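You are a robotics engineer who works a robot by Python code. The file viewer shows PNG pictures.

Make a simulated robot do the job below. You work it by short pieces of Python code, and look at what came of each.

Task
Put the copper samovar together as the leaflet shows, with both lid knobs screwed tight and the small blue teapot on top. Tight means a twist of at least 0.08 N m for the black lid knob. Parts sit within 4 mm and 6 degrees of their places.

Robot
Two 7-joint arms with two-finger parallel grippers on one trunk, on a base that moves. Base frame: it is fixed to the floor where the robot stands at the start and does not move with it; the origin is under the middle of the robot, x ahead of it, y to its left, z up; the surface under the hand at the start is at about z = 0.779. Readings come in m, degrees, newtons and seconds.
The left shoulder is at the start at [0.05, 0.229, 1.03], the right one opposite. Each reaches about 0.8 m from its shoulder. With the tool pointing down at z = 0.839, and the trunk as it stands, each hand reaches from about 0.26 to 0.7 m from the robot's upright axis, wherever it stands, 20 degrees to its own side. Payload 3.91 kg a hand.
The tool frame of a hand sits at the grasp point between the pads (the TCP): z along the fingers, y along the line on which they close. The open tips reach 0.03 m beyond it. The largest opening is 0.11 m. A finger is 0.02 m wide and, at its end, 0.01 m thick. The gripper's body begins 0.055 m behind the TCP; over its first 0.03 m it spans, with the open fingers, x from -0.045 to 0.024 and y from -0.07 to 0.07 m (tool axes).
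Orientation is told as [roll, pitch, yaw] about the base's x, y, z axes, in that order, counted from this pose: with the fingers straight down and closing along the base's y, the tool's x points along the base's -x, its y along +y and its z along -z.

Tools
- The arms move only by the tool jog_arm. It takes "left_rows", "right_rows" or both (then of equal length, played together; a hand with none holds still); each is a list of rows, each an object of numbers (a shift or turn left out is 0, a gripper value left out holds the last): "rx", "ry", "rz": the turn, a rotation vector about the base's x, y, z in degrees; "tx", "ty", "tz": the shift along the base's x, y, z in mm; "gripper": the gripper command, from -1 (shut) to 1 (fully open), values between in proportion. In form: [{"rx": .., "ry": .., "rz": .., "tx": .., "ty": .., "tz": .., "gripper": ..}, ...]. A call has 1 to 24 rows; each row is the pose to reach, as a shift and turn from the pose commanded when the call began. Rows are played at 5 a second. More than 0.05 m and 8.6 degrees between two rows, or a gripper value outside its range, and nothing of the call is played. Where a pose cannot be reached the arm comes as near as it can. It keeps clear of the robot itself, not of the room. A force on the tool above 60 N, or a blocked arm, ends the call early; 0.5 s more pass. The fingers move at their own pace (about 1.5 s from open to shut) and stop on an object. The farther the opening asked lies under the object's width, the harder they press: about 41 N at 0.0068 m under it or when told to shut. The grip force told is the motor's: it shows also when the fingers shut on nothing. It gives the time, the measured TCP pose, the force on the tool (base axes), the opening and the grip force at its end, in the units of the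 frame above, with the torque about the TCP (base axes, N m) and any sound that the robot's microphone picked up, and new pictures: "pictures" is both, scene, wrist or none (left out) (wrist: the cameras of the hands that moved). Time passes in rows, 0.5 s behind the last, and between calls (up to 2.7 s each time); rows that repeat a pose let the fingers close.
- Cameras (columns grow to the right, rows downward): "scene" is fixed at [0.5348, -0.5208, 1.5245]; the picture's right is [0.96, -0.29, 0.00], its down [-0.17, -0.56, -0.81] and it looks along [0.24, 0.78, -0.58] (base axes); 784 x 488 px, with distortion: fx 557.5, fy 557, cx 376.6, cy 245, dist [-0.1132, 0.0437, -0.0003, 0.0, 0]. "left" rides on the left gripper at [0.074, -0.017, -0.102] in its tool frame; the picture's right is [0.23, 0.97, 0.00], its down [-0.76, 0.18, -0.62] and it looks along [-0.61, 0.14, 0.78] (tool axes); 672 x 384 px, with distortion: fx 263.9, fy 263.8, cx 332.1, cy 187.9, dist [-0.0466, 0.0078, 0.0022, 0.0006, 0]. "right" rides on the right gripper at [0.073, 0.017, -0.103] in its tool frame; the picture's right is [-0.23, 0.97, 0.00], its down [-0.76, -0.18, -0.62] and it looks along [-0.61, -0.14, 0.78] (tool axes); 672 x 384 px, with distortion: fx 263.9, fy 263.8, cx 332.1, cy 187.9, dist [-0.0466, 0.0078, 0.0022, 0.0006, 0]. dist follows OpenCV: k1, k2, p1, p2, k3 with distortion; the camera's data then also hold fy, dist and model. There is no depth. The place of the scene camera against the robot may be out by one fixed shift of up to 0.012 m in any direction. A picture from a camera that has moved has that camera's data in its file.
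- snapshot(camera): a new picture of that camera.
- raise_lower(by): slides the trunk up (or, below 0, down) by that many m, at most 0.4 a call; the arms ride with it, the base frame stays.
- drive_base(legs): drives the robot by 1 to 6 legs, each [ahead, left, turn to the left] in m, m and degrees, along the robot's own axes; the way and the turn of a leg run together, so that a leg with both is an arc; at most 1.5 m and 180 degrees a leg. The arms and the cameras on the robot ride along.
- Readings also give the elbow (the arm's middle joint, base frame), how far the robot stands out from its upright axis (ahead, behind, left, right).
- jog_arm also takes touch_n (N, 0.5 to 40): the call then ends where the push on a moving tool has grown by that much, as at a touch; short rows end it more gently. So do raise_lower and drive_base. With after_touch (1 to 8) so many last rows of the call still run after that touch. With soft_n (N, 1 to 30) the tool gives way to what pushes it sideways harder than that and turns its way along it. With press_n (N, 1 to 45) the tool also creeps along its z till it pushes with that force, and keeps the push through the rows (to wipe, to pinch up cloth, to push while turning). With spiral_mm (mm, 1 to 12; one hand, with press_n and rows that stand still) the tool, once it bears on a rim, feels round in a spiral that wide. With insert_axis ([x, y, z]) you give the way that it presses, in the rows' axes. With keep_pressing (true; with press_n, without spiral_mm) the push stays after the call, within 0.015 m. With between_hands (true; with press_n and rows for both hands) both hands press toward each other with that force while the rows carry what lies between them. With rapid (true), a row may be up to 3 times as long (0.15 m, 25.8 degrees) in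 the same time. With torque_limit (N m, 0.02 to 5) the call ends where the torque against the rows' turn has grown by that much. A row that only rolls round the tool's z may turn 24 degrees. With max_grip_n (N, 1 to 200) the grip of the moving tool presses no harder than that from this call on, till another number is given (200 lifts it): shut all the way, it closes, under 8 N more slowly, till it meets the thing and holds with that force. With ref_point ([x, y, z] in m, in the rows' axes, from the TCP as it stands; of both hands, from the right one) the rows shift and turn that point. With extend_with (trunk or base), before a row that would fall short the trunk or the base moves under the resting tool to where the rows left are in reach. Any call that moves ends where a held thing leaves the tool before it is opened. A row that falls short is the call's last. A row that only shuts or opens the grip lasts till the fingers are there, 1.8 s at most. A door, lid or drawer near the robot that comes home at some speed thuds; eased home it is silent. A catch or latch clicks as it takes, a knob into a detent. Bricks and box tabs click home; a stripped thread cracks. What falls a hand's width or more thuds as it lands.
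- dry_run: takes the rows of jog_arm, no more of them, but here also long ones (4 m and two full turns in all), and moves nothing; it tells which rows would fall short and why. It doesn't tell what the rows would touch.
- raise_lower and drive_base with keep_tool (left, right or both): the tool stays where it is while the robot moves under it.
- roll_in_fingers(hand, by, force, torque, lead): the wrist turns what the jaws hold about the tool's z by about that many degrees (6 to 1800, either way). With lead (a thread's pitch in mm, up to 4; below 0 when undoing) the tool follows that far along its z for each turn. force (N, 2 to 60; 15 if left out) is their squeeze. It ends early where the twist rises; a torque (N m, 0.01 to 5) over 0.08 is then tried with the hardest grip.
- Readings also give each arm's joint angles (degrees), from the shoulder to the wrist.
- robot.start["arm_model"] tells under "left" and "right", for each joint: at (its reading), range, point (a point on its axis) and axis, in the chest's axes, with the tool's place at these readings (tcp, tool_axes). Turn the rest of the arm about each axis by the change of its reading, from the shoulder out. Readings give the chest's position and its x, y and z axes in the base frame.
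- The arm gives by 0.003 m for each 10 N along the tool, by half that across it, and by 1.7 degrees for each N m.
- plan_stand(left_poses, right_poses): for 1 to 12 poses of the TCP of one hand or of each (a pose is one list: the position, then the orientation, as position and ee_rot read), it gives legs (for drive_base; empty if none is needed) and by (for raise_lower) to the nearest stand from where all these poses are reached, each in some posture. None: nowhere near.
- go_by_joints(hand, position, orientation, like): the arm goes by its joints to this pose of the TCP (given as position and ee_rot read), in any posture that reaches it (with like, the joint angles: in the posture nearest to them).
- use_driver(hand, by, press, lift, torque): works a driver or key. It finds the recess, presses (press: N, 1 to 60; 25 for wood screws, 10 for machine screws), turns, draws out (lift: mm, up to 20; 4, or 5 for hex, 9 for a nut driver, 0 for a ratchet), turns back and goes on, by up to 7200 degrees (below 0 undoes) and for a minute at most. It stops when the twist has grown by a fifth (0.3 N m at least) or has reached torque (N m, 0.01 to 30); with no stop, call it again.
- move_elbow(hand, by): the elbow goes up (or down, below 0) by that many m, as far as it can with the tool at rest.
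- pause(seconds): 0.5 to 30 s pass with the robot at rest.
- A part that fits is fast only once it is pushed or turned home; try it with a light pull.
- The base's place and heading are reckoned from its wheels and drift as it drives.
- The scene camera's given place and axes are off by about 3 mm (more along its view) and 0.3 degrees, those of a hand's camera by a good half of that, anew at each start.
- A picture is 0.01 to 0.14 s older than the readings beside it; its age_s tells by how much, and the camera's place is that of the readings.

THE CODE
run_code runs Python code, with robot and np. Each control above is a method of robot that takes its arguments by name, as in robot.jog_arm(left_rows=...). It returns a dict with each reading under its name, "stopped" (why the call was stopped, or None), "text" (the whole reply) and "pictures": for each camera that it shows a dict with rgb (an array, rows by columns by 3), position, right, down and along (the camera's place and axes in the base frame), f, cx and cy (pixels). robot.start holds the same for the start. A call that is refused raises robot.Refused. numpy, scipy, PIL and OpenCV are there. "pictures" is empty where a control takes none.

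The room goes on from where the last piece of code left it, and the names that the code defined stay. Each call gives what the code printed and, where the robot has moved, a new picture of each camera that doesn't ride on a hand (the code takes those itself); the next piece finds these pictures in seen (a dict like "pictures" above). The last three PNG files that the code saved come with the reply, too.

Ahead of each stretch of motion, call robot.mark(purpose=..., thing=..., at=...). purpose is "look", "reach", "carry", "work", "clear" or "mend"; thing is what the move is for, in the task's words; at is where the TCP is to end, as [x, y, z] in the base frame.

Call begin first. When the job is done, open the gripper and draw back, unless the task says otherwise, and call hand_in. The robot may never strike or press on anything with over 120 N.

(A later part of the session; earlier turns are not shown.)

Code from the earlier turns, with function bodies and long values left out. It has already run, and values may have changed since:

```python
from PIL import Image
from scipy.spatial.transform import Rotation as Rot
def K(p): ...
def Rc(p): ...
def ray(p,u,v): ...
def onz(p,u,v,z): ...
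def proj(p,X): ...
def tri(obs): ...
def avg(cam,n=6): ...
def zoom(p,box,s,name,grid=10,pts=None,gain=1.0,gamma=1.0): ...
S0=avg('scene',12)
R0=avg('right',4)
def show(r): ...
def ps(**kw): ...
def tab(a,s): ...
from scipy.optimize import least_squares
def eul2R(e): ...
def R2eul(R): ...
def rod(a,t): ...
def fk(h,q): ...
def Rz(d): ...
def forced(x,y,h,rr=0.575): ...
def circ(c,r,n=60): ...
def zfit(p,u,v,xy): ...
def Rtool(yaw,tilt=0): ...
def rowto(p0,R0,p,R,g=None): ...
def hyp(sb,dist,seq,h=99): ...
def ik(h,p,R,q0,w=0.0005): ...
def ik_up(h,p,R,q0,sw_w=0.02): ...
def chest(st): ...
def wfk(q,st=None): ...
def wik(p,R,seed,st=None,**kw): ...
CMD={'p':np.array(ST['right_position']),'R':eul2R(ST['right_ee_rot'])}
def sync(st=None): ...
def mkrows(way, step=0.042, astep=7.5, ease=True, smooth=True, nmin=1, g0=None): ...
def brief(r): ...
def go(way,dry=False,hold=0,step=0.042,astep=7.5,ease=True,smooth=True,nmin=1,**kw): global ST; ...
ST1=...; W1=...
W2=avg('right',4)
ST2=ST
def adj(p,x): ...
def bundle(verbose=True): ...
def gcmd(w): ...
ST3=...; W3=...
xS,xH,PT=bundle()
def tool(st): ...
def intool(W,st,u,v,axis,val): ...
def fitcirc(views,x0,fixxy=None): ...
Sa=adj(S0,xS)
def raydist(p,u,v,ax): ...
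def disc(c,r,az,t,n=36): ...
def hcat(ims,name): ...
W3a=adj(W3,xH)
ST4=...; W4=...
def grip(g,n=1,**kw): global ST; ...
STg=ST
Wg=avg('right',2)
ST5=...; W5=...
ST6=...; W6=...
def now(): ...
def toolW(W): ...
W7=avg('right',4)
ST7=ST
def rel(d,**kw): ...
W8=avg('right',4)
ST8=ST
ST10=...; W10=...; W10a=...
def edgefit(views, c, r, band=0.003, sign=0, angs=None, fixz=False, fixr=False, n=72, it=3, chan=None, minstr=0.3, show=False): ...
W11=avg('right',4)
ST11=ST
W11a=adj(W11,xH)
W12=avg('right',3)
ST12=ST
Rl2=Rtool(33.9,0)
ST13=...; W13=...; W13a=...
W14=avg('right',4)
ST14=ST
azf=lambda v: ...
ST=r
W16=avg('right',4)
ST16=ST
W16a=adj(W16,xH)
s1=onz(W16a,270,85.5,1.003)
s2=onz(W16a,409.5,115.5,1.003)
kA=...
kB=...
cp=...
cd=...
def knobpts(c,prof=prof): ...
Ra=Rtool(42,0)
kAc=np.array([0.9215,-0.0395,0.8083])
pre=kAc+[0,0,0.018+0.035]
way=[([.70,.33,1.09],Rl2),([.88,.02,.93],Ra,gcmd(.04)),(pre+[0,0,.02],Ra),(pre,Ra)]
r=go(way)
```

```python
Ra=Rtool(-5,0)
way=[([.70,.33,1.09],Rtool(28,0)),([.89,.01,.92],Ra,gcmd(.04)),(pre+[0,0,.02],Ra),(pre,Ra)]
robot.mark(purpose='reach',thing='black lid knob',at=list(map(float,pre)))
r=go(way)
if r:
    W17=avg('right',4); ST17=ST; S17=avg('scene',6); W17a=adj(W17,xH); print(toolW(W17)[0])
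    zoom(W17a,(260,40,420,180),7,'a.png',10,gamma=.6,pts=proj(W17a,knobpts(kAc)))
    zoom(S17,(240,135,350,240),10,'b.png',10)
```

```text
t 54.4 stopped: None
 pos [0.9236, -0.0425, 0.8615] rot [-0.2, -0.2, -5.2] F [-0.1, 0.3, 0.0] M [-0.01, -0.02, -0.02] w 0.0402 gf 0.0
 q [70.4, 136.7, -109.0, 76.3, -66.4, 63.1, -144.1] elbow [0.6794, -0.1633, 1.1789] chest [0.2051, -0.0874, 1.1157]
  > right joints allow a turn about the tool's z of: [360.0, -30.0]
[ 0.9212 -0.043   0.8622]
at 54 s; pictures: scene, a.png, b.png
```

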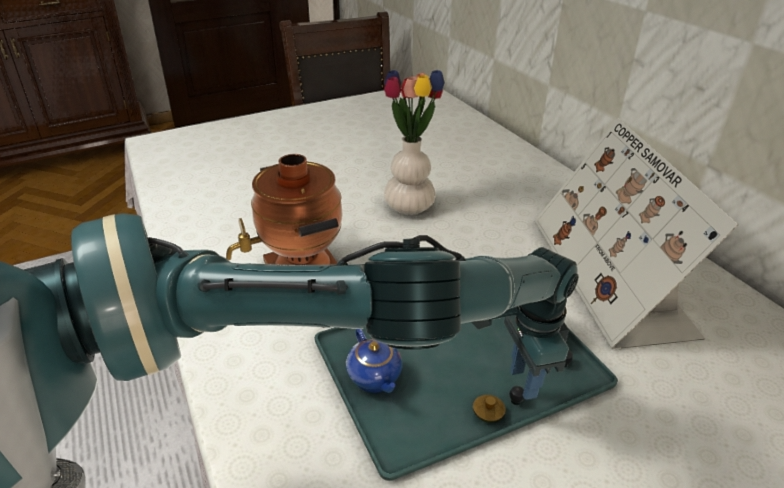

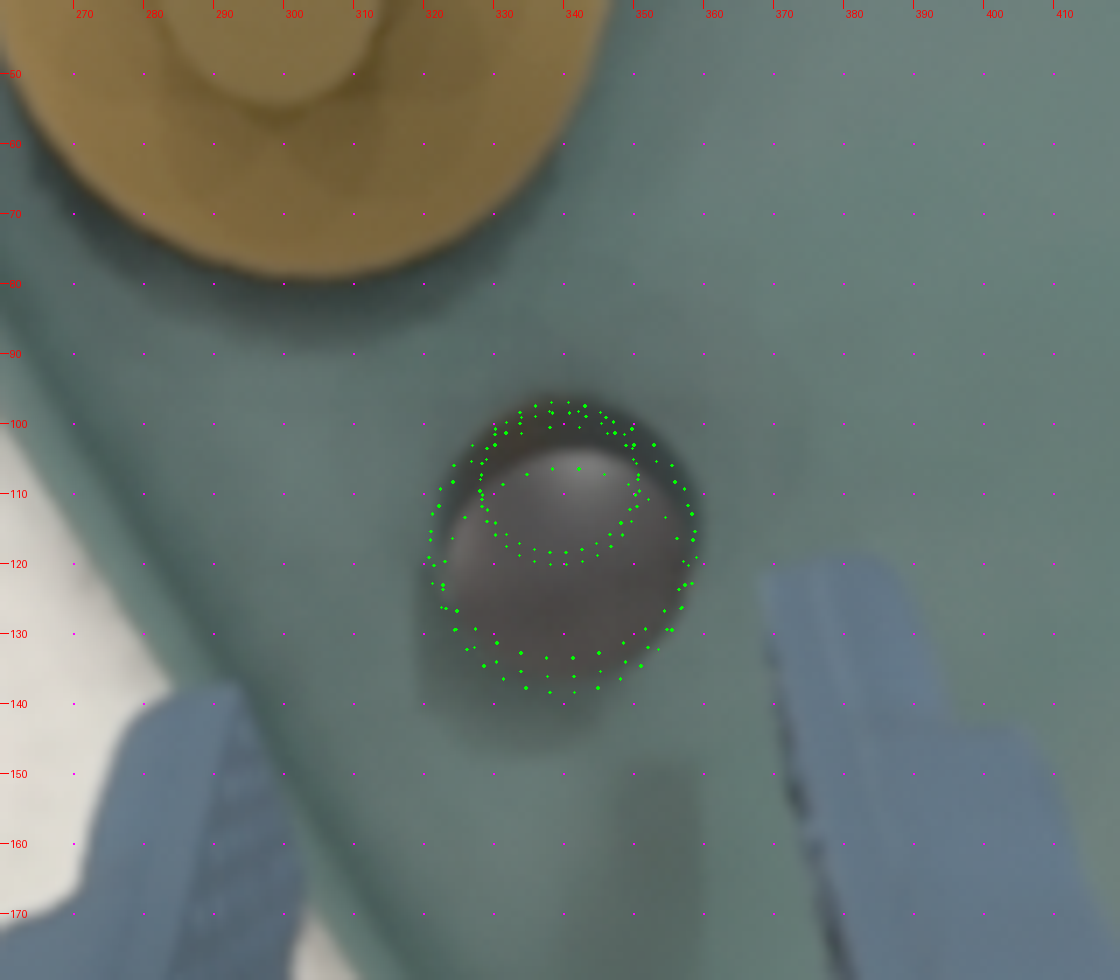

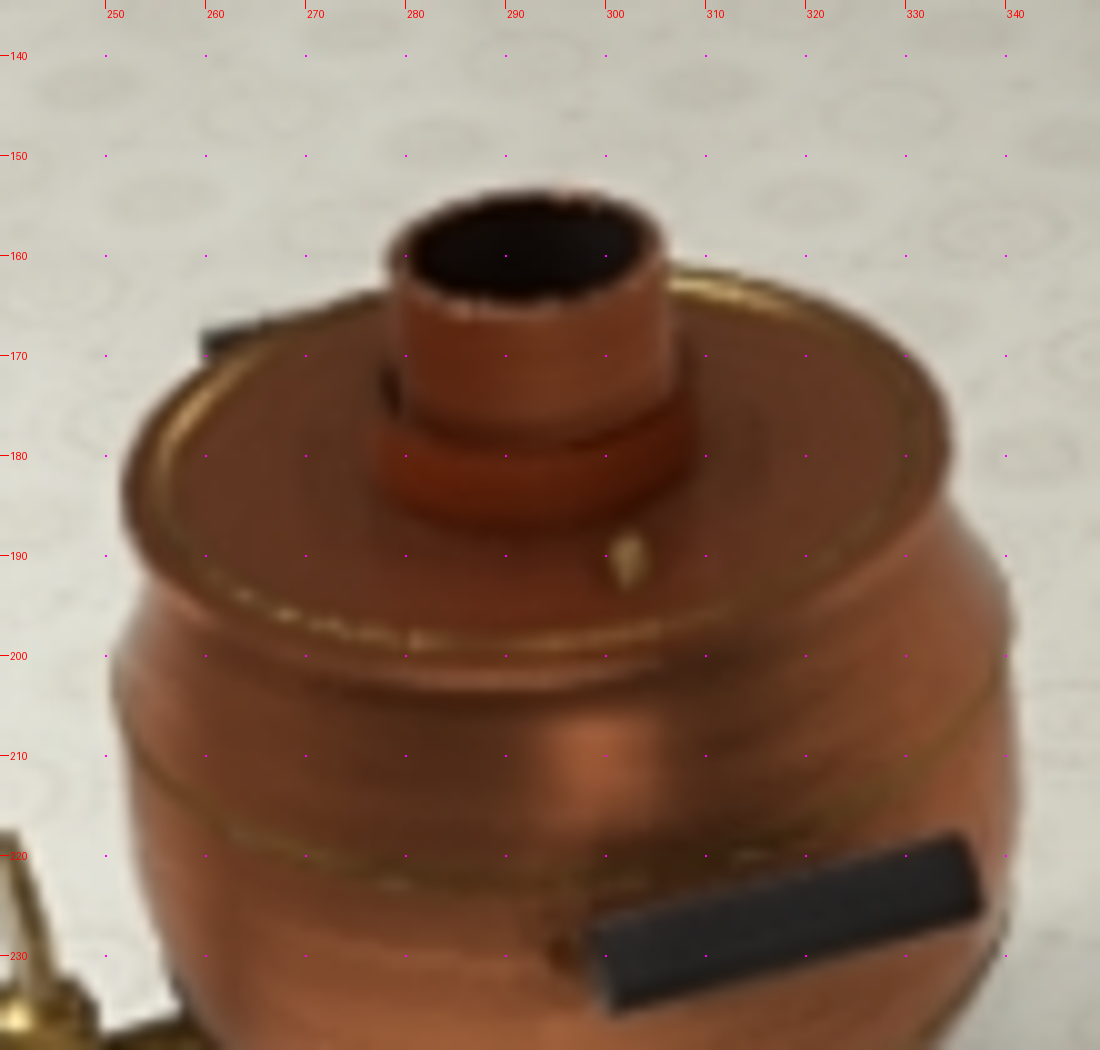

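```python
for i in range(3):
    W=avg('right',1); print(toolW(W)[0],R2eul(toolW(W)[1]))
W17b=avg('right',4); W17ba=adj(W17b,xH)
print(edgefit([(W17ba,list(range(130,260,5)))],(.9206,-.0393,.8083),.0105,band=.002,chan=(-1,-1,-1),fixz=True,fixr=True))
hcat([zoom(W17a,(300,80,380,160),7,None,10,gamma=.6),zoom(W17ba,(300,80,380,160),7,None,10,gamma=.6,pts=proj(W17ba,knobpts([.9206,-.0393,.8083])))],'a.png')
```

```text
[ 0.9212 -0.043   0.8622] [-0.1231 -0.2153 -5.1389]
[ 0.9212 -0.043   0.8622] [-0.1231 -0.2153 -5.1389]
[ 0.9212 -0.043   0.8622] [-0.1231 -0.2153 -5.1389]
(array([ 0.9198, -0.0386,  0.8083,  0.0105]), 0.15, [25])
at 54 s; pictures: a.png
```

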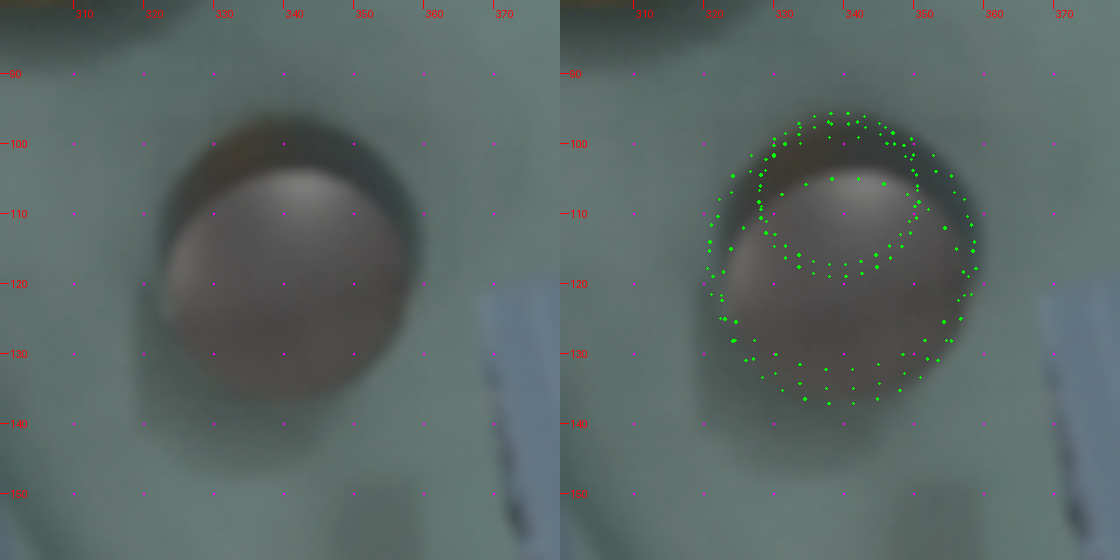

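```python
pairs=[(R0,robot.start),(W1,ST1),(W2,ST2),(W3,ST3),(W4,ST4),(Wg,STg),(W5,ST5),(W6,ST6),(W7,ST7),(W8,ST8),(W10,ST10),(W11,ST11),(W12,ST12),(W13,ST13),(W14,ST14),(W16,ST16),(W17,ST17)]
T=np.array([tool(st)[1].T@(W['position']-tool(st)[0]) for W,st in pairs]); print(T.mean(0),T.std(0))
Rm=Rot.from_matrix(np.array([Rc(W)@tool(st)[1] for W,st in pairs])).mean().as_matrix(); print(Rm)
zoom(W1,(140,140,270,260),9,'a.png',10,gamma=.6); zoom(W1,(420,95,560,215),9,'b.png',10,gamma=.6)
```

```text
[ 0.0725  0.0156 -0.1033] [0.0012 0.0007 0.0008]
[[-0.2269  0.9739  0.001 ]
 [-0.7616 -0.1768 -0.6235]
 [-0.6071 -0.1422  0.7818]]
at 54 s; pictures: a.png, b.png
```

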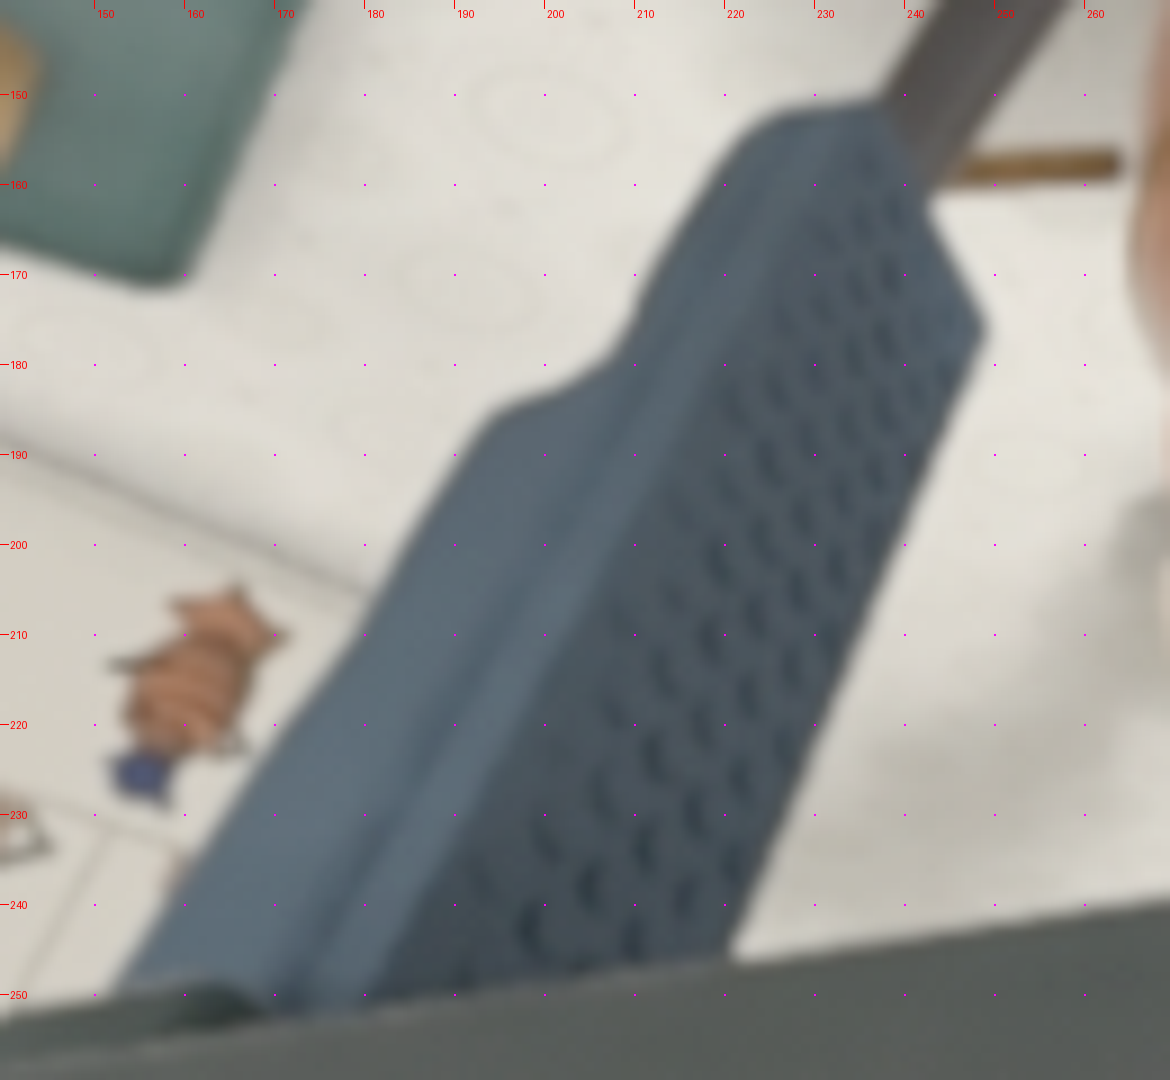

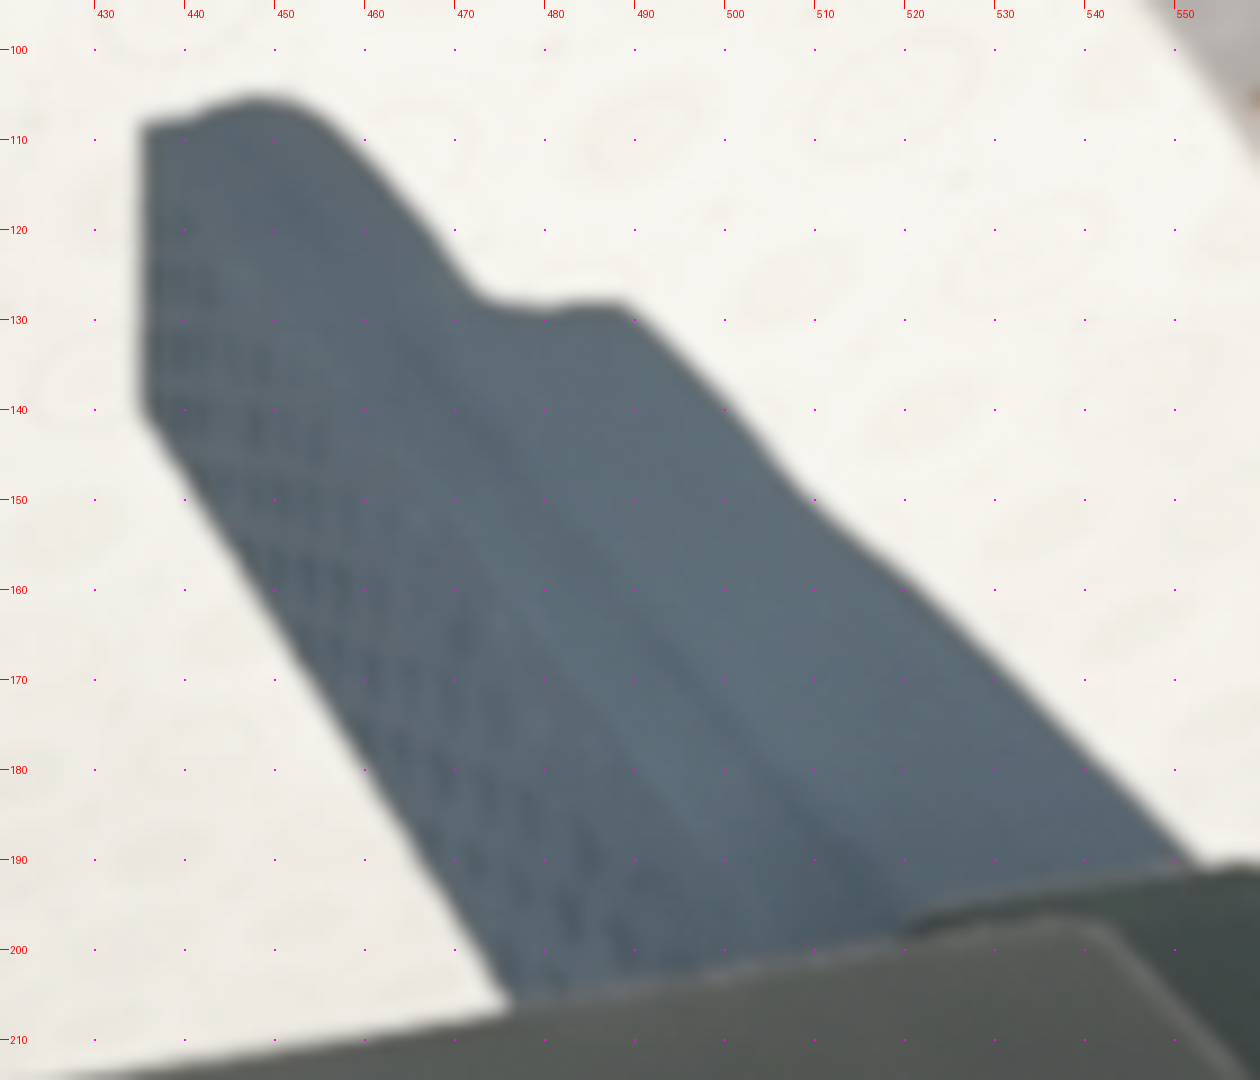

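```python
def camtool(pos,R):
    q=dict(W1); q['position']=np.array(pos); q['right'],q['down'],q['along']=R; return q
uv=np.array([(237.7,150.3),(249.5,176.2),(435,107.8),(435.2,140.2)])
for RR in (Rm,Rot.from_rotvec(xH[3:]).as_matrix()@Rm):
    def f(x):
        hw=x[3]; X=[(hw,-.055,0.03),(-hw,-.055,0.03),(hw,.055,0.03),(-hw,.055,0.03)]
        return (proj(camtool(x[:3],RR),X)-uv).ravel()
    s=least_squares(f,[.0725,.0156,-.103,.01],x_scale=.001); print(s.x,np.round(s.fun,2))
    c=camtool(s.x[:3],RR)
    for u,v,y in [(221,246,-.055),(180,251,-.055),(476.5,206.5,.055)]:
        d=ray(c,u,v); print(c['position']+d*(y-c['position'][1])/d[1])
```

```text
[ 0.0713  0.0153 -0.1001  0.0094] [-0.8  -0.03  0.83 -0.07  0.16  0.36 -0.15 -0.3 ]
[-0.0089 -0.055  -0.0242]
[ 0.0101 -0.055  -0.0415]
[-0.0098  0.055  -0.024 ]
[ 0.0712  0.0155 -0.1001  0.0094] [-0.83 -0.34  0.74 -0.34  0.24  0.62 -0.14 -0.03]
[-0.0093 -0.055  -0.0241]
[ 0.0097 -0.055  -0.0415]
[-0.0094  0.055  -0.0242]
at 54 s; pictures: none, as the robot has not moved
```

```python
camT=np.array([0.0714,0.0158,-0.1025])
def moveby_cam(W,target):  # shift that takes the TCP, as seen by picture W, to target
    return (np.array(target)-toolW(W)[0])*1000
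d=moveby_cam(W17b,[.9204,-.0388,.8263]); print(d)
robot.mark(purpose='reach',thing='black lid knob',at=[.9204,-.0388,.8263])
r=rel([[d[0],d[1],-16],d],step=0.012,smooth=False)
r=grip(-1,max_grip_n=20)
W18=avg('right',4); ST18=ST; W18a=adj(W18,xH); p,R=toolW(W18); print(p)
k=edgefit([(W18a,[-5+a for a in range(130,230,4)])],(p[0],p[1],.8083),.0105,band=.002,chan=(-1,-1,-1),fixz=True,fixr=True); print(k,R.T@(k[0][:3]-p))
zoom(W18a,(280,90,390,200),9,'a.png',10,gamma=.6,pts=proj(W18a,knobpts([p[0],p[1],.8083])))
```

```text
[ -0.7612   4.3855 -35.9033]
t 55.7 stopped: None
 pos [0.9201, -0.0358, 0.8243] rot [-0.2, -0.2, -5.2] F [-0.4, -0.9, -0.1] M [-0.01, -0.05, 0.01] w 0.0402 gf 0.1
 q [73.9, 133.7, -114.9, 75.1, -67.3, 58.8, -143.1] elbow [0.6902, -0.1544, 1.1606] chest [0.2051, -0.0874, 1.1157]
  > right joints allow a turn about the tool's z of: [360.0, -30.0]
t 56.9 stopped: None
 pos [0.9204, -0.0364, 0.825] rot [-0.2, -0.2, -5.2] F [0.5, -0.6, -0.3] M [-0.02, 0.0, -0.03] w 0.0241 gf 18.4
 q [73.9, 133.8, -114.8, 75.1, -67.2, 58.8, -143.1] elbow [0.6902, -0.1544, 1.1606] chest [0.2051, -0.0874, 1.1157]
  > right_mean force: [-0.15, 0.26, 0.16]
  > right joints allow a turn about the tool's z of: [360.0, -30.0]
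[ 0.9204 -0.0368  0.8257]
(array([ 0.9214, -0.0374,  0.8083,  0.0105]), 0.04, [25]) [-0.0009 -0.0004  0.0174]
at 57 s; pictures: scene, a.png
```

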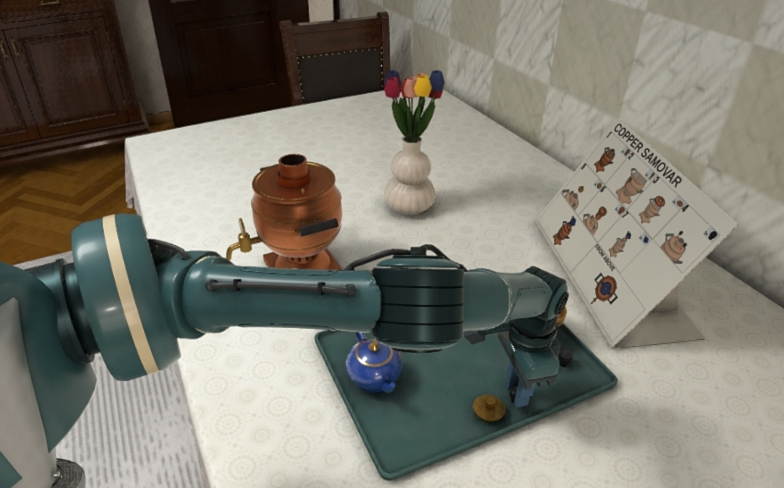

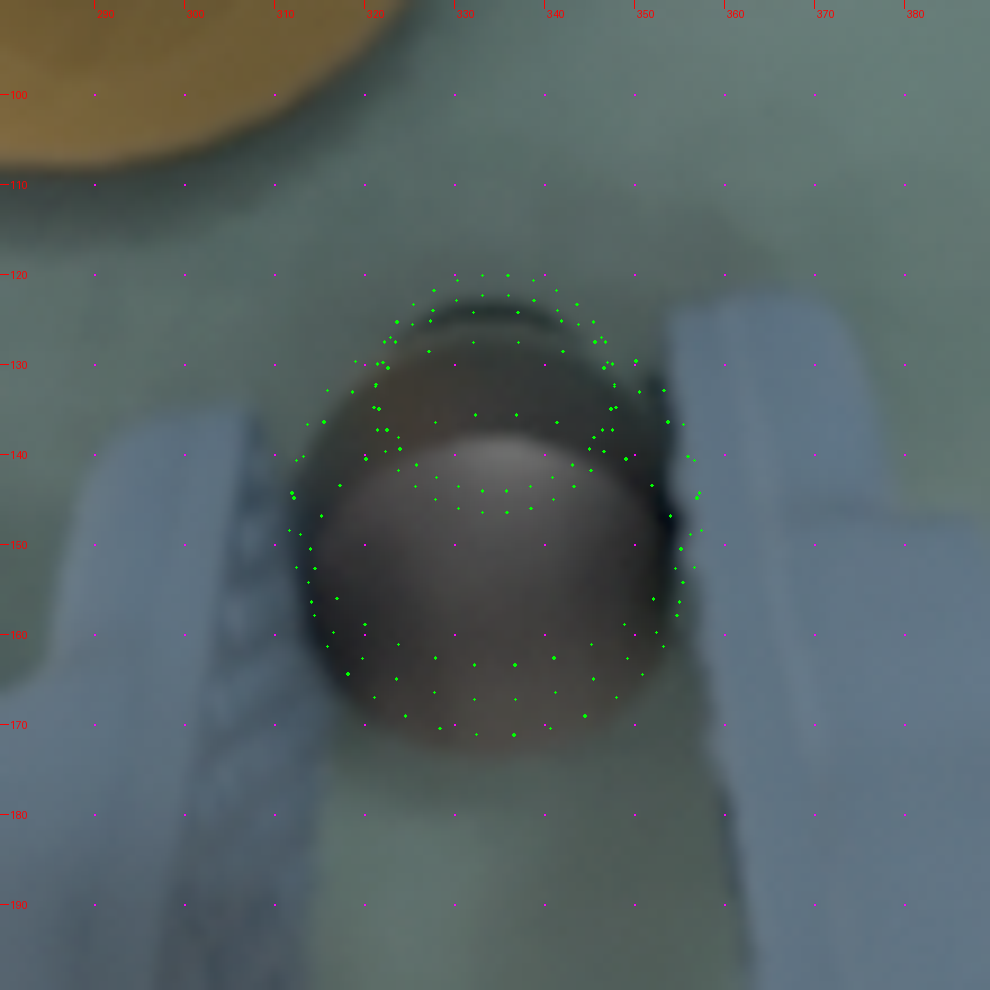

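```python
Rb=Rtool(-40,0); studN=np.array([.6635,.3540,1.007])
hov=np.r_[studN[:2],1.062]
p=CMD['p']
way=[(p+[0,0,.04],Ra),([.87,.05,.96],Rtool(-10,0)),([.73,.25,1.085],Rtool(-32,0)),(hov+[.003,-.006,.018],Rb),(hov,Rb)]
robot.mark(purpose='carry',thing='black lid knob',at=list(map(float,hov)))
r=go(way,step=0.04)
if r:
    W19=avg('right',6); ST19=ST; W19a=adj(W19,xH); print(toolW(W19)[0])
    zoom(W19a,(280,70,390,190),9,'a.png',10,gamma=.8,pts=proj(W19a,np.r_[circ(studN,.0022,12),circ(studN-[0,0,.0085],.0022,12)]))
    Image.fromarray(W19['rgb']).resize((1344,768),Image.BICUBIC).save('r.png')
```

```text
t 60.6 stopped: None
 pos [0.6667, 0.3505, 1.0638] rot [-0.2, -0.1, -40.2] F [0.1, -1.1, 0.4] M [-0.03, 0.04, 0.0] w 0.0241 gf 19.1
 q [0.1, 130.0, -15.6, 92.5, -49.1, 76.8, -48.8] elbow [0.6602, 0.0575, 1.3089] chest [0.2051, -0.0875, 1.1158]
  > right joints allow a turn about the tool's z of: [230.0, -130.0]
[0.6677 0.3516 1.0653]
at 61 s; pictures: scene, a.png, r.png
```

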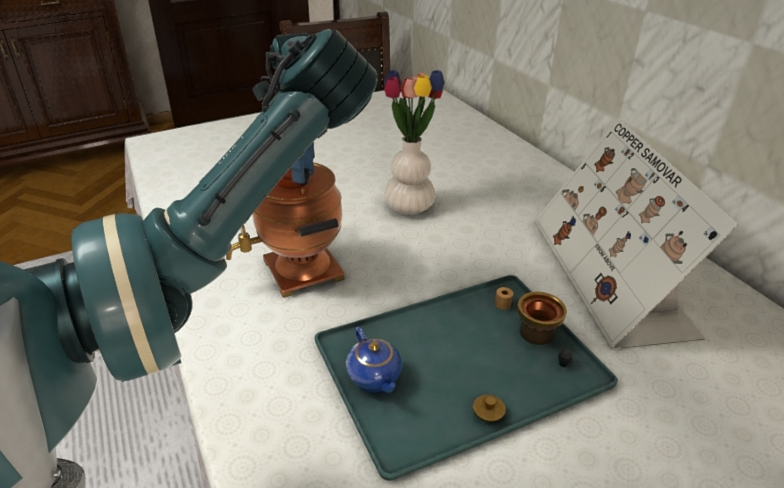

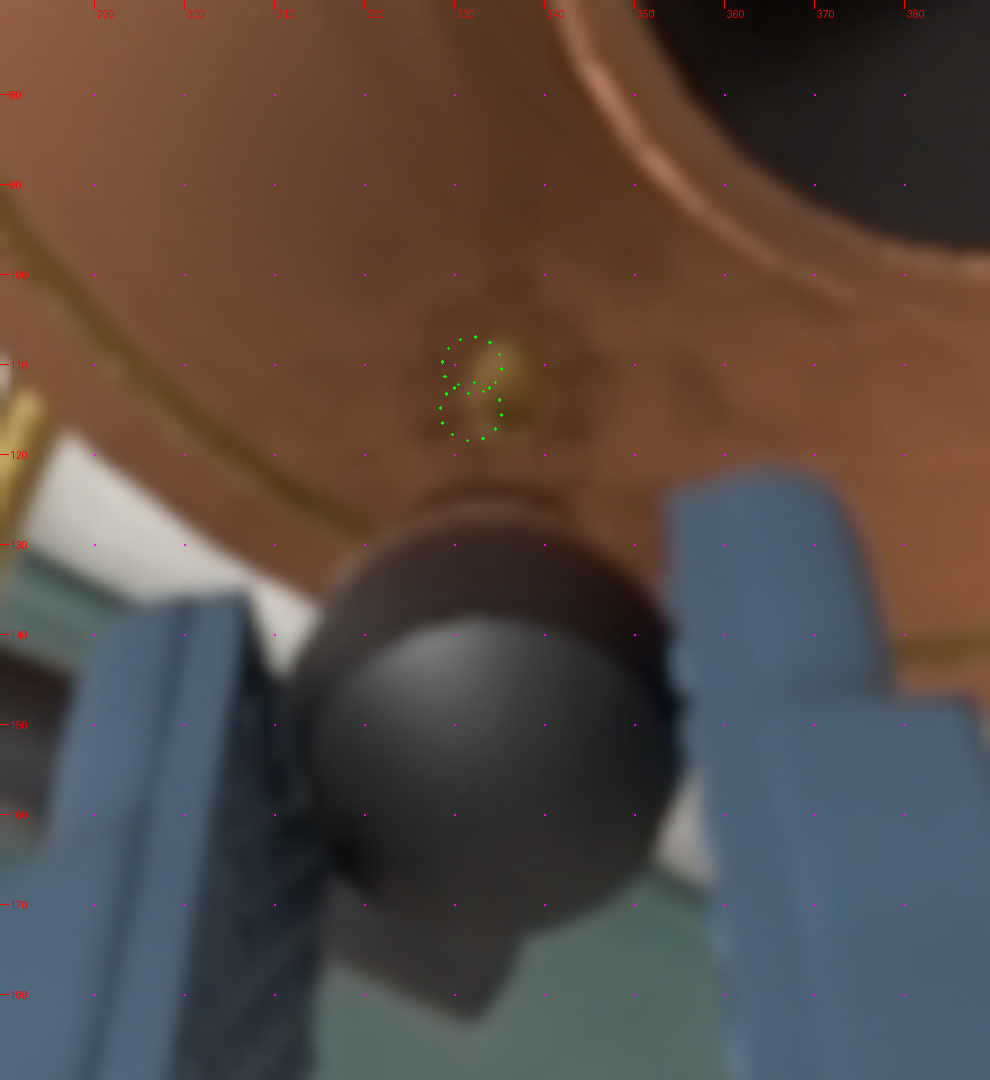

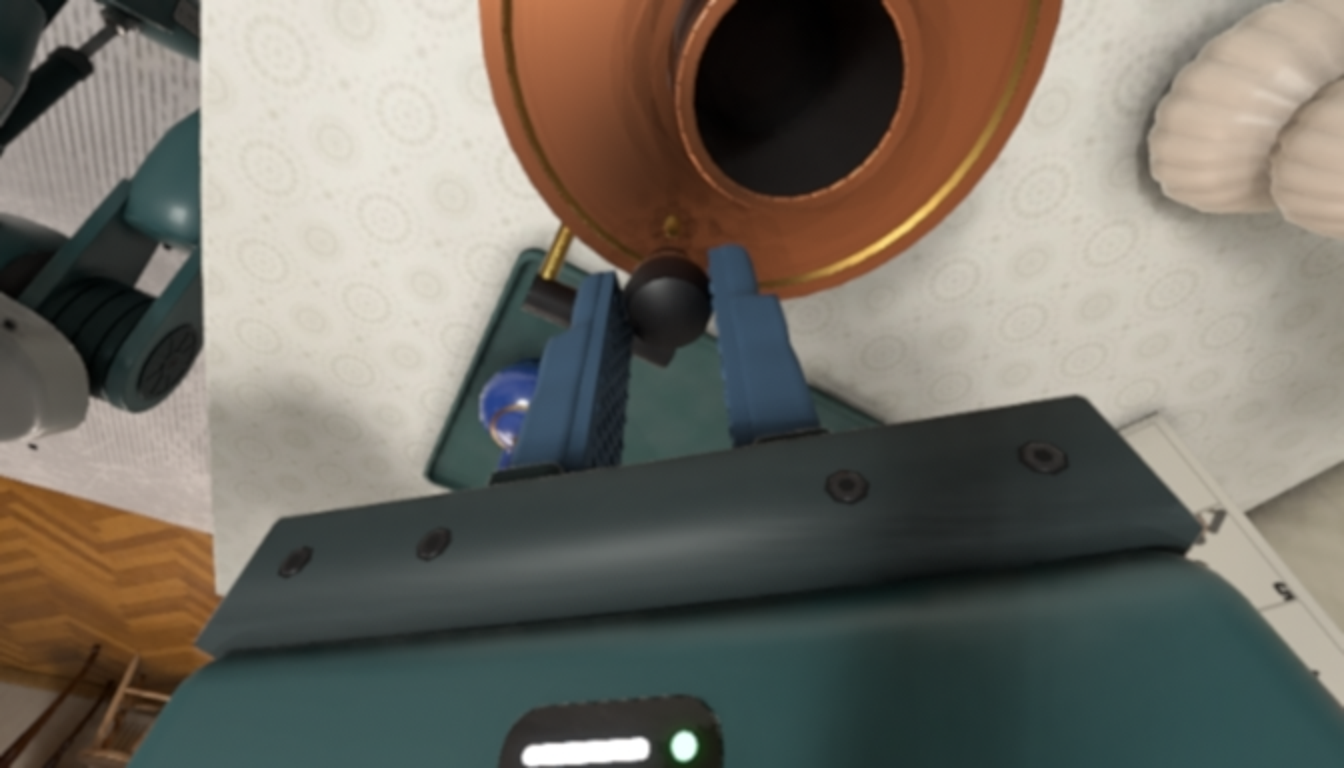

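```python
p,R=toolW(W19); s=onz(W19a,335.3,112.2,1.003); print(s,(s-p)*1000)
print(edgefit([(W19a,None)],(.6583,.4077,1.04),.0224,band=.003,chan=(1,0,0),fixr=True))
kT=np.array([-.001,-.0004,.0425])
tgt=s-R@kT; print(tgt,CMD['p'])
robot.mark(purpose='carry',thing='black lid knob',at=[float(tgt[0]),float(tgt[1]),1.054])
r=go([(np.r_[tgt[0]-.0005,tgt[1]-.0005,1.0535],Rb)],step=0.003,ease=False,hold=1)
W20=avg('right',6); ST20=ST; W20a=adj(W20,xH); p,R=toolW(W20); print(p)
u=p+R@kT
zoom(W20a,(305,95,365,150),16,'a.png',5,gamma=.8,pts=proj(W20a,np.r_[circ([u[0],u[1],1.007],.0022,12),circ([u[0],u[1],.9985],.0022,12)]))
```

```text
[0.6651 0.3556 1.003 ] [ -2.631    4.0485 -62.3065]
(array([0.6589, 0.4085, 1.0423, 0.0224]), 0.02, [52])
[0.6647 0.3567 1.0455] [0.6635 0.354  1.062 ]
t 61.5 stopped: None
 pos [0.6659, 0.3537, 1.0535] rot [-0.3, 0.1, -40.1] F [-0.2, -0.4, -0.2] M [0.0, -0.01, 0.01] w 0.0241 gf 18.6
 q [-1.1, 129.4, -15.4, 92.8, -49.7, 75.5, -48.4] elbow [0.6585, 0.0641, 1.3084] chest [0.2051, -0.0874, 1.1158]
  > right joints allow a turn about the tool's z of: [230.0, -130.0]
[0.6658 0.3539 1.0537]
at 61 s; pictures: scene, a.png
```

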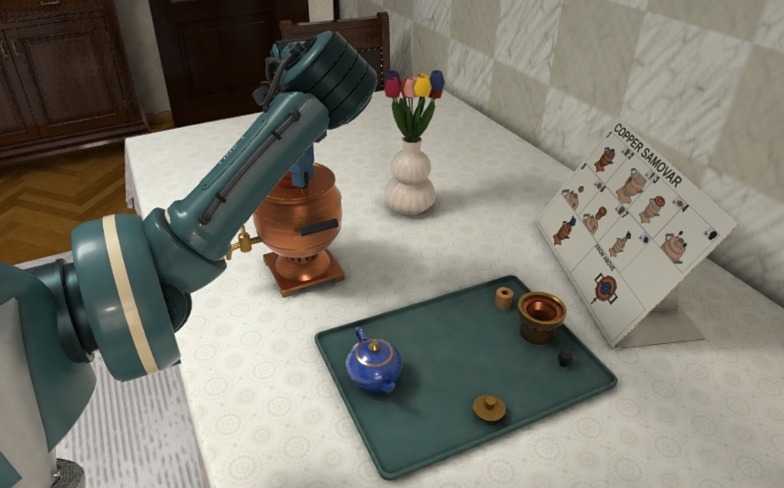

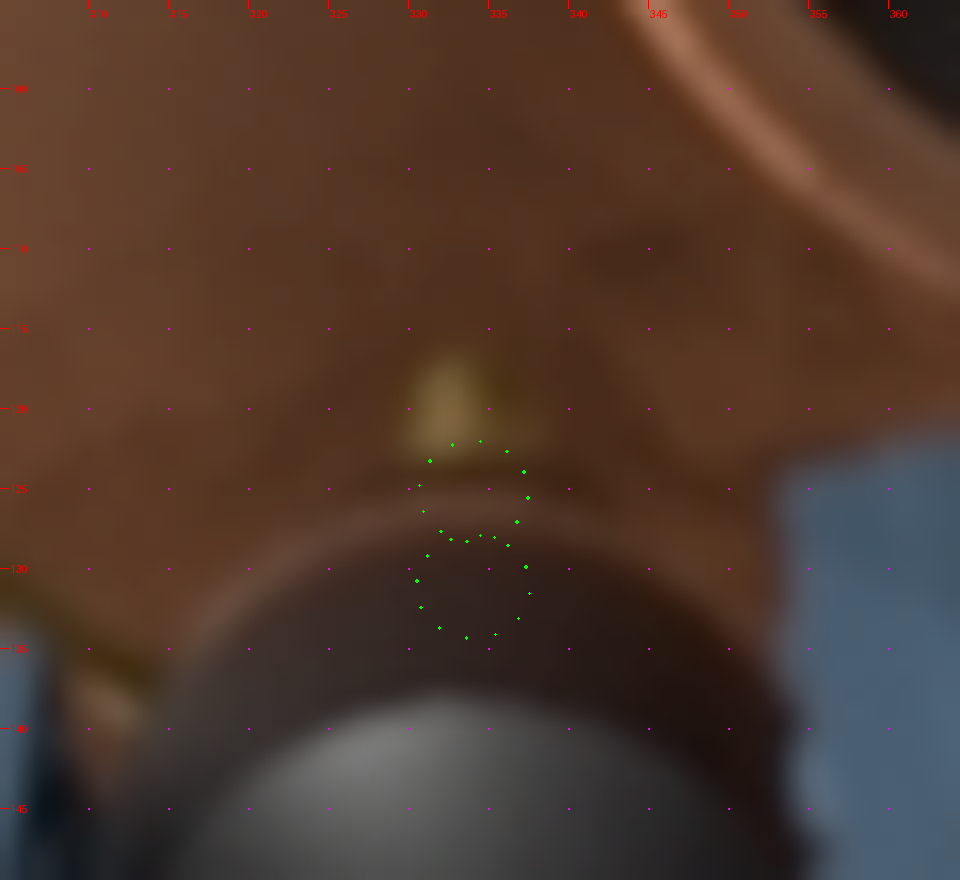

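```python
def chimfit(Wa,an=None): return edgefit([(Wa,an)],(.6583,.4077,1.04),.0224,band=.004,chan=(1,0,0),fixr=True)
c20=chimfit(W20a); c19=chimfit(W19a); c16=chimfit(W16a); print(c16,c19,c20)
for Wa,c,uv,dz in ((W16a,c16,(270,85.5),.037),(W19a,c19,(335.3,112.2),.037),(W20a,c20,(333.7,119.6),.0415)):
    s=onz(Wa,*uv,c[0][2]-dz); print(s,s-c[0][:3])
print('tri rel',tri([(dict(W16a,position=W16a['position']-c16[0][:3]),270,85.5),(dict(W19a,position=W19a['position']-c19[0][:3]),335.3,112.2)]))
p,R=toolW(W20); print(p+R@kT-c20[0][:3])
```

```text
(array([0.6579, 0.4079, 1.0393, 0.0224]), 0.01, [72]) (array([0.6589, 0.4085, 1.0422, 0.0224]), 0.03, [52]) (array([0.6575, 0.4077, 1.0404, 0.0224]), 0.02, [56])
[0.6635 0.3538 1.0023] [ 0.0055 -0.0541 -0.037 ]
[0.6645 0.3564 1.0052] [ 0.0056 -0.0521 -0.037 ]
[0.6636 0.3559 0.9989] [ 0.006  -0.0518 -0.0415]
tri rel (array([ 0.0077, -0.0547, -0.044 ]), [array([ 0.4, -0.4]), array([0.2, 0.6])])
[ 0.0087 -0.0549 -0.0292]
at 61 s; pictures: none, as the robot has not moved
```

```python
robot.mark(purpose='carry',thing='black lid knob',at=[.6638,.3563,1.052])
r=rel([[-2.1,2.6,-1.5]],hold=1)
W21=avg('right',6); ST21=ST; W21a=adj(W21,xH); p,R=toolW(W21); print(p)
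u=p+R@kT; c21=chimfit(W21a); print(u-c21[0][:3],c21)
zoom(W21a,(305,95,365,150),16,'a.png',5,gamma=.8,pts=proj(W21a,circ([u[0],u[1],p[2]-.0545],.0022,12)))
```

```text
t 62.1 stopped: None
 pos [0.6635, 0.3566, 1.0521] rot [-0.3, 0.1, -40.1] F [-0.2, 0.2, -0.1] M [-0.01, -0.01, 0.05] w 0.0241 gf 18.4
 q [-2.3, 129.4, -14.5, 92.6, -49.6, 75.2, -48.1] elbow [0.6581, 0.0655, 1.3059] chest [0.2051, -0.0874, 1.1158]
  > right joints allow a turn about the tool's z of: [230.0, -130.0]
[0.6632 0.358  1.0533]
[ 0.0059 -0.0514 -0.0307] (array([0.6577, 0.4082, 1.0415, 0.0224]), 0.01, [64])
at 62 s; pictures: scene, a.png
```

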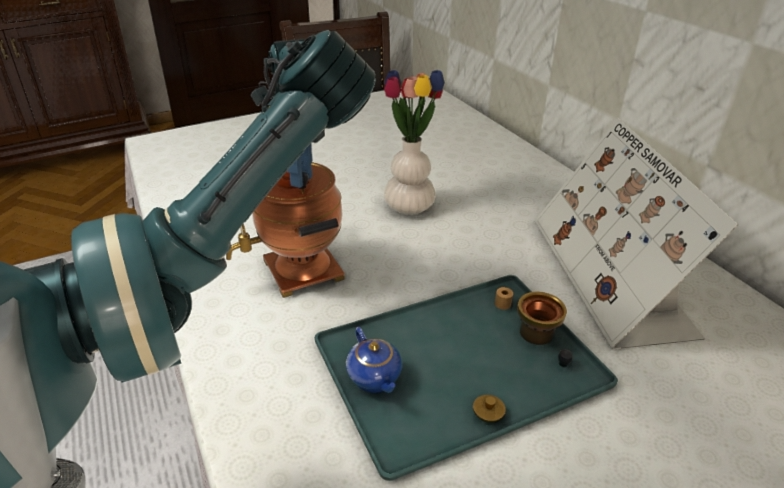

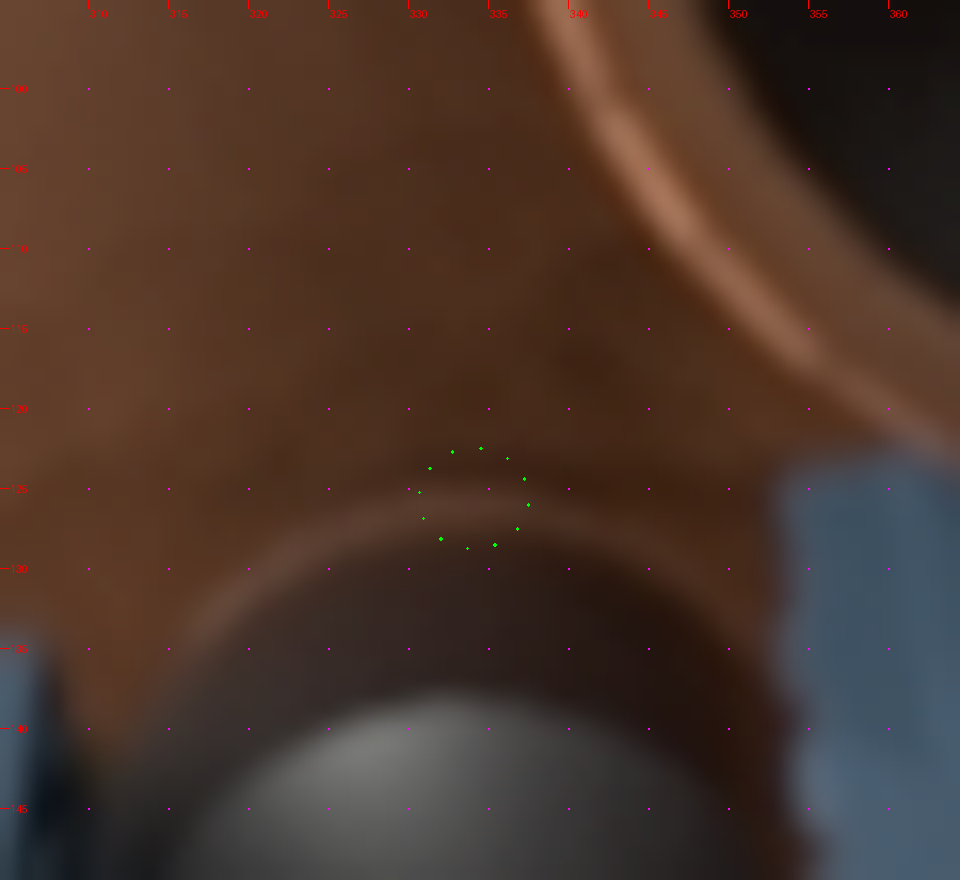

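```python
robot.mark(purpose='carry',thing='black lid knob',at=[.6638,.3561,1.045])
r=rel([[.3,-.4,-2],[.3,-.4,-13]],step=0.0015,ease=False,smooth=False,touch_n=3)
W22=avg('right',4); W22a=adj(W22,xH); p,R=toolW(W22); c=chimfit(W22a); print(p,p+R@kT-c[0][:3])
hcat([zoom(W21,(295,105,375,185),8,None,10,gamma=.7),zoom(W22,(295,105,375,185),8,None,10,gamma=.7)],'a.png')
S22=avg('scene',6); zoom(S22,(275,150,345,215),14,'b.png',10,gamma=.7)
```

```text
t 63.9 stopped: stopped in row 6 (right hand): the force on the tool changed by as much as was asked; the commanded pose now lies on the row's line, as far along as the tool got
 pos [0.6637, 0.3555, 1.0469] rot [-0.3, 0.0, -40.1] F [0.6, -0.3, -0.2] M [0.02, -0.05, 0.02] w 0.0241 gf 18.7
 q [-2.2, 129.1, -14.9, 93.2, -50.0, 74.6, -47.8] elbow [0.6584, 0.0635, 1.3045] chest [0.2052, -0.0874, 1.1158]
  > right joints allow a turn about the tool's z of: [230.0, -130.0]
  > stopped in row 6 (right hand): the force on the tool changed by as much as was asked; the commanded pose now lies on the row's line, as far along as the tool got
[0.6641 0.3573 1.0469] [ 0.006  -0.0524 -0.0359]
at 64 s; pictures: scene, a.png, b.png
```

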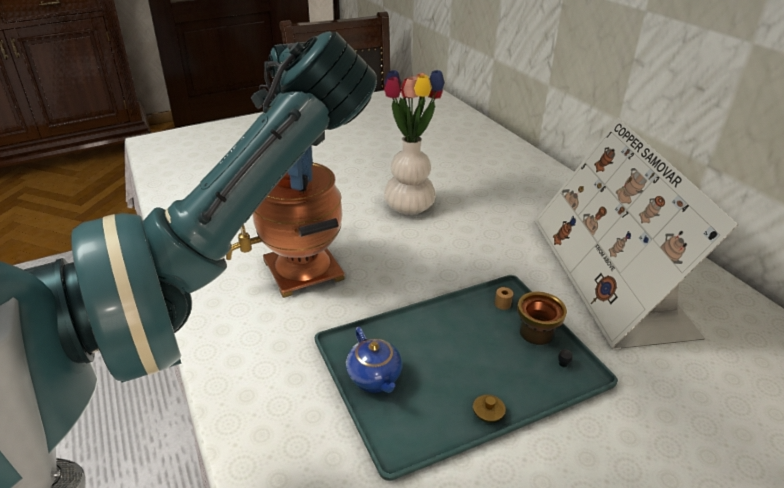

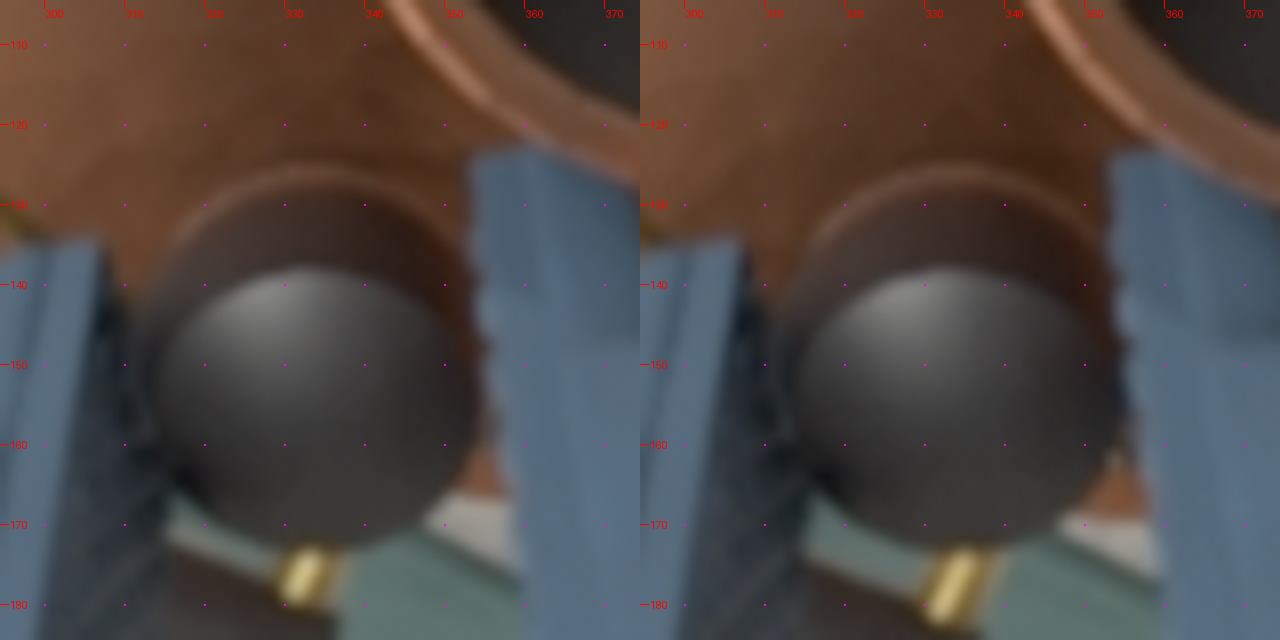

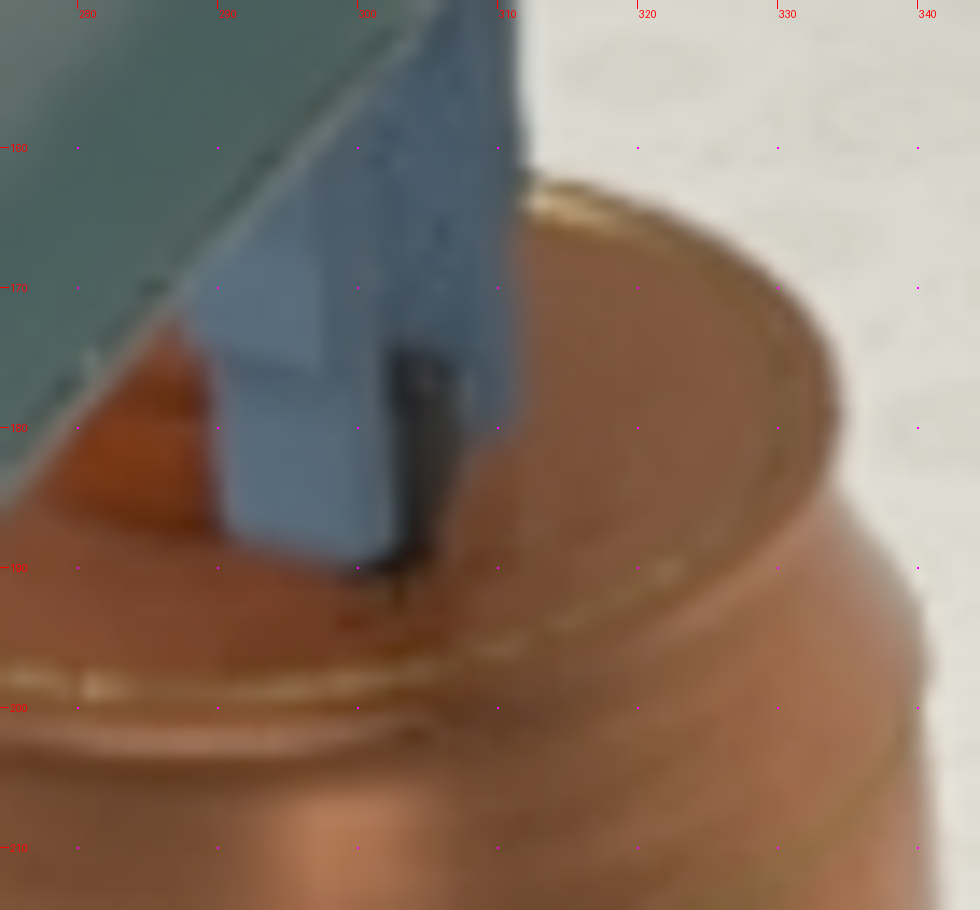

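```python
def short(r):
    ex=[l for l in r['text'].split('\n') if not l.startswith(('time_s','left_','right_position','right_ee_rot','right_force:','right_moment','right_grip','right_grasp','right_joint','right_elbow','trunk travel','robot x','stands out','chest','right joints allow'))]
    print(r['time_s'],r['right_position'],r['right_ee_rot'],'F',r['right_force'],'M',r['right_moment'],'w',r['right_grip_width'],r['right_grasp_force'],ex)
def turnrows(R,ang,n,off=(0,0,0),dz=0,g=None,d0=(0,0,0)):
    o=R@np.array(off); o[2]=0; rows=[]
    for i in range(1,n+1):
        a=ang*i/n; d=(o-Rz(a)@o)*1000+np.array(d0)*i/n
        row=dict(rz=float(a),tx=float(d[0]),ty=float(d[1]),tz=float(dz*i/n+d[2]))
        if g is not None: row['gripper']=float(g)
        rows.append(row)
    return rows
robot.mark(purpose='work',thing='black lid knob',at=[.6637,.3555,1.041])
R=eul2R(ST['right_ee_rot'])
rows=[dict(rz=0.)]*2+turnrows(R,-88,11,(-.0007,-.0002,0))
r=robot.jog_arm(right_rows=rows,press_n=4,torque_limit=0.12); ST=r; short(r); sync()
W23=avg('right',4); W23a=adj(W23,xH); p,R=toolW(W23); c=chimfit(W23a); print(p,p+R@kT-c[0][:3],c)
hcat([zoom(W22,(295,105,375,185),8,None,10,gamma=.7),zoom(W23,(295,105,375,185),8,None,10,gamma=.7)],'a.png')
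S23=avg('scene',6); zoom(S23,(275,150,345,215),14,'b.png',10,gamma=.7)
```

```text
66.9 [0.663, 0.3558, 1.0424] [-0.2, -0.1, -128.2] F [0.7, -3.9, 4.6] M [-0.04, 0.02, 0.03] w 0.0241 18.5 []
[0.6653 0.3548 1.0423] [ 0.0063 -0.0524 -0.0416] (array([0.6579, 0.4067, 1.0414, 0.0224]), 0.01, [72])
at 67 s; pictures: scene, a.png, b.png
```

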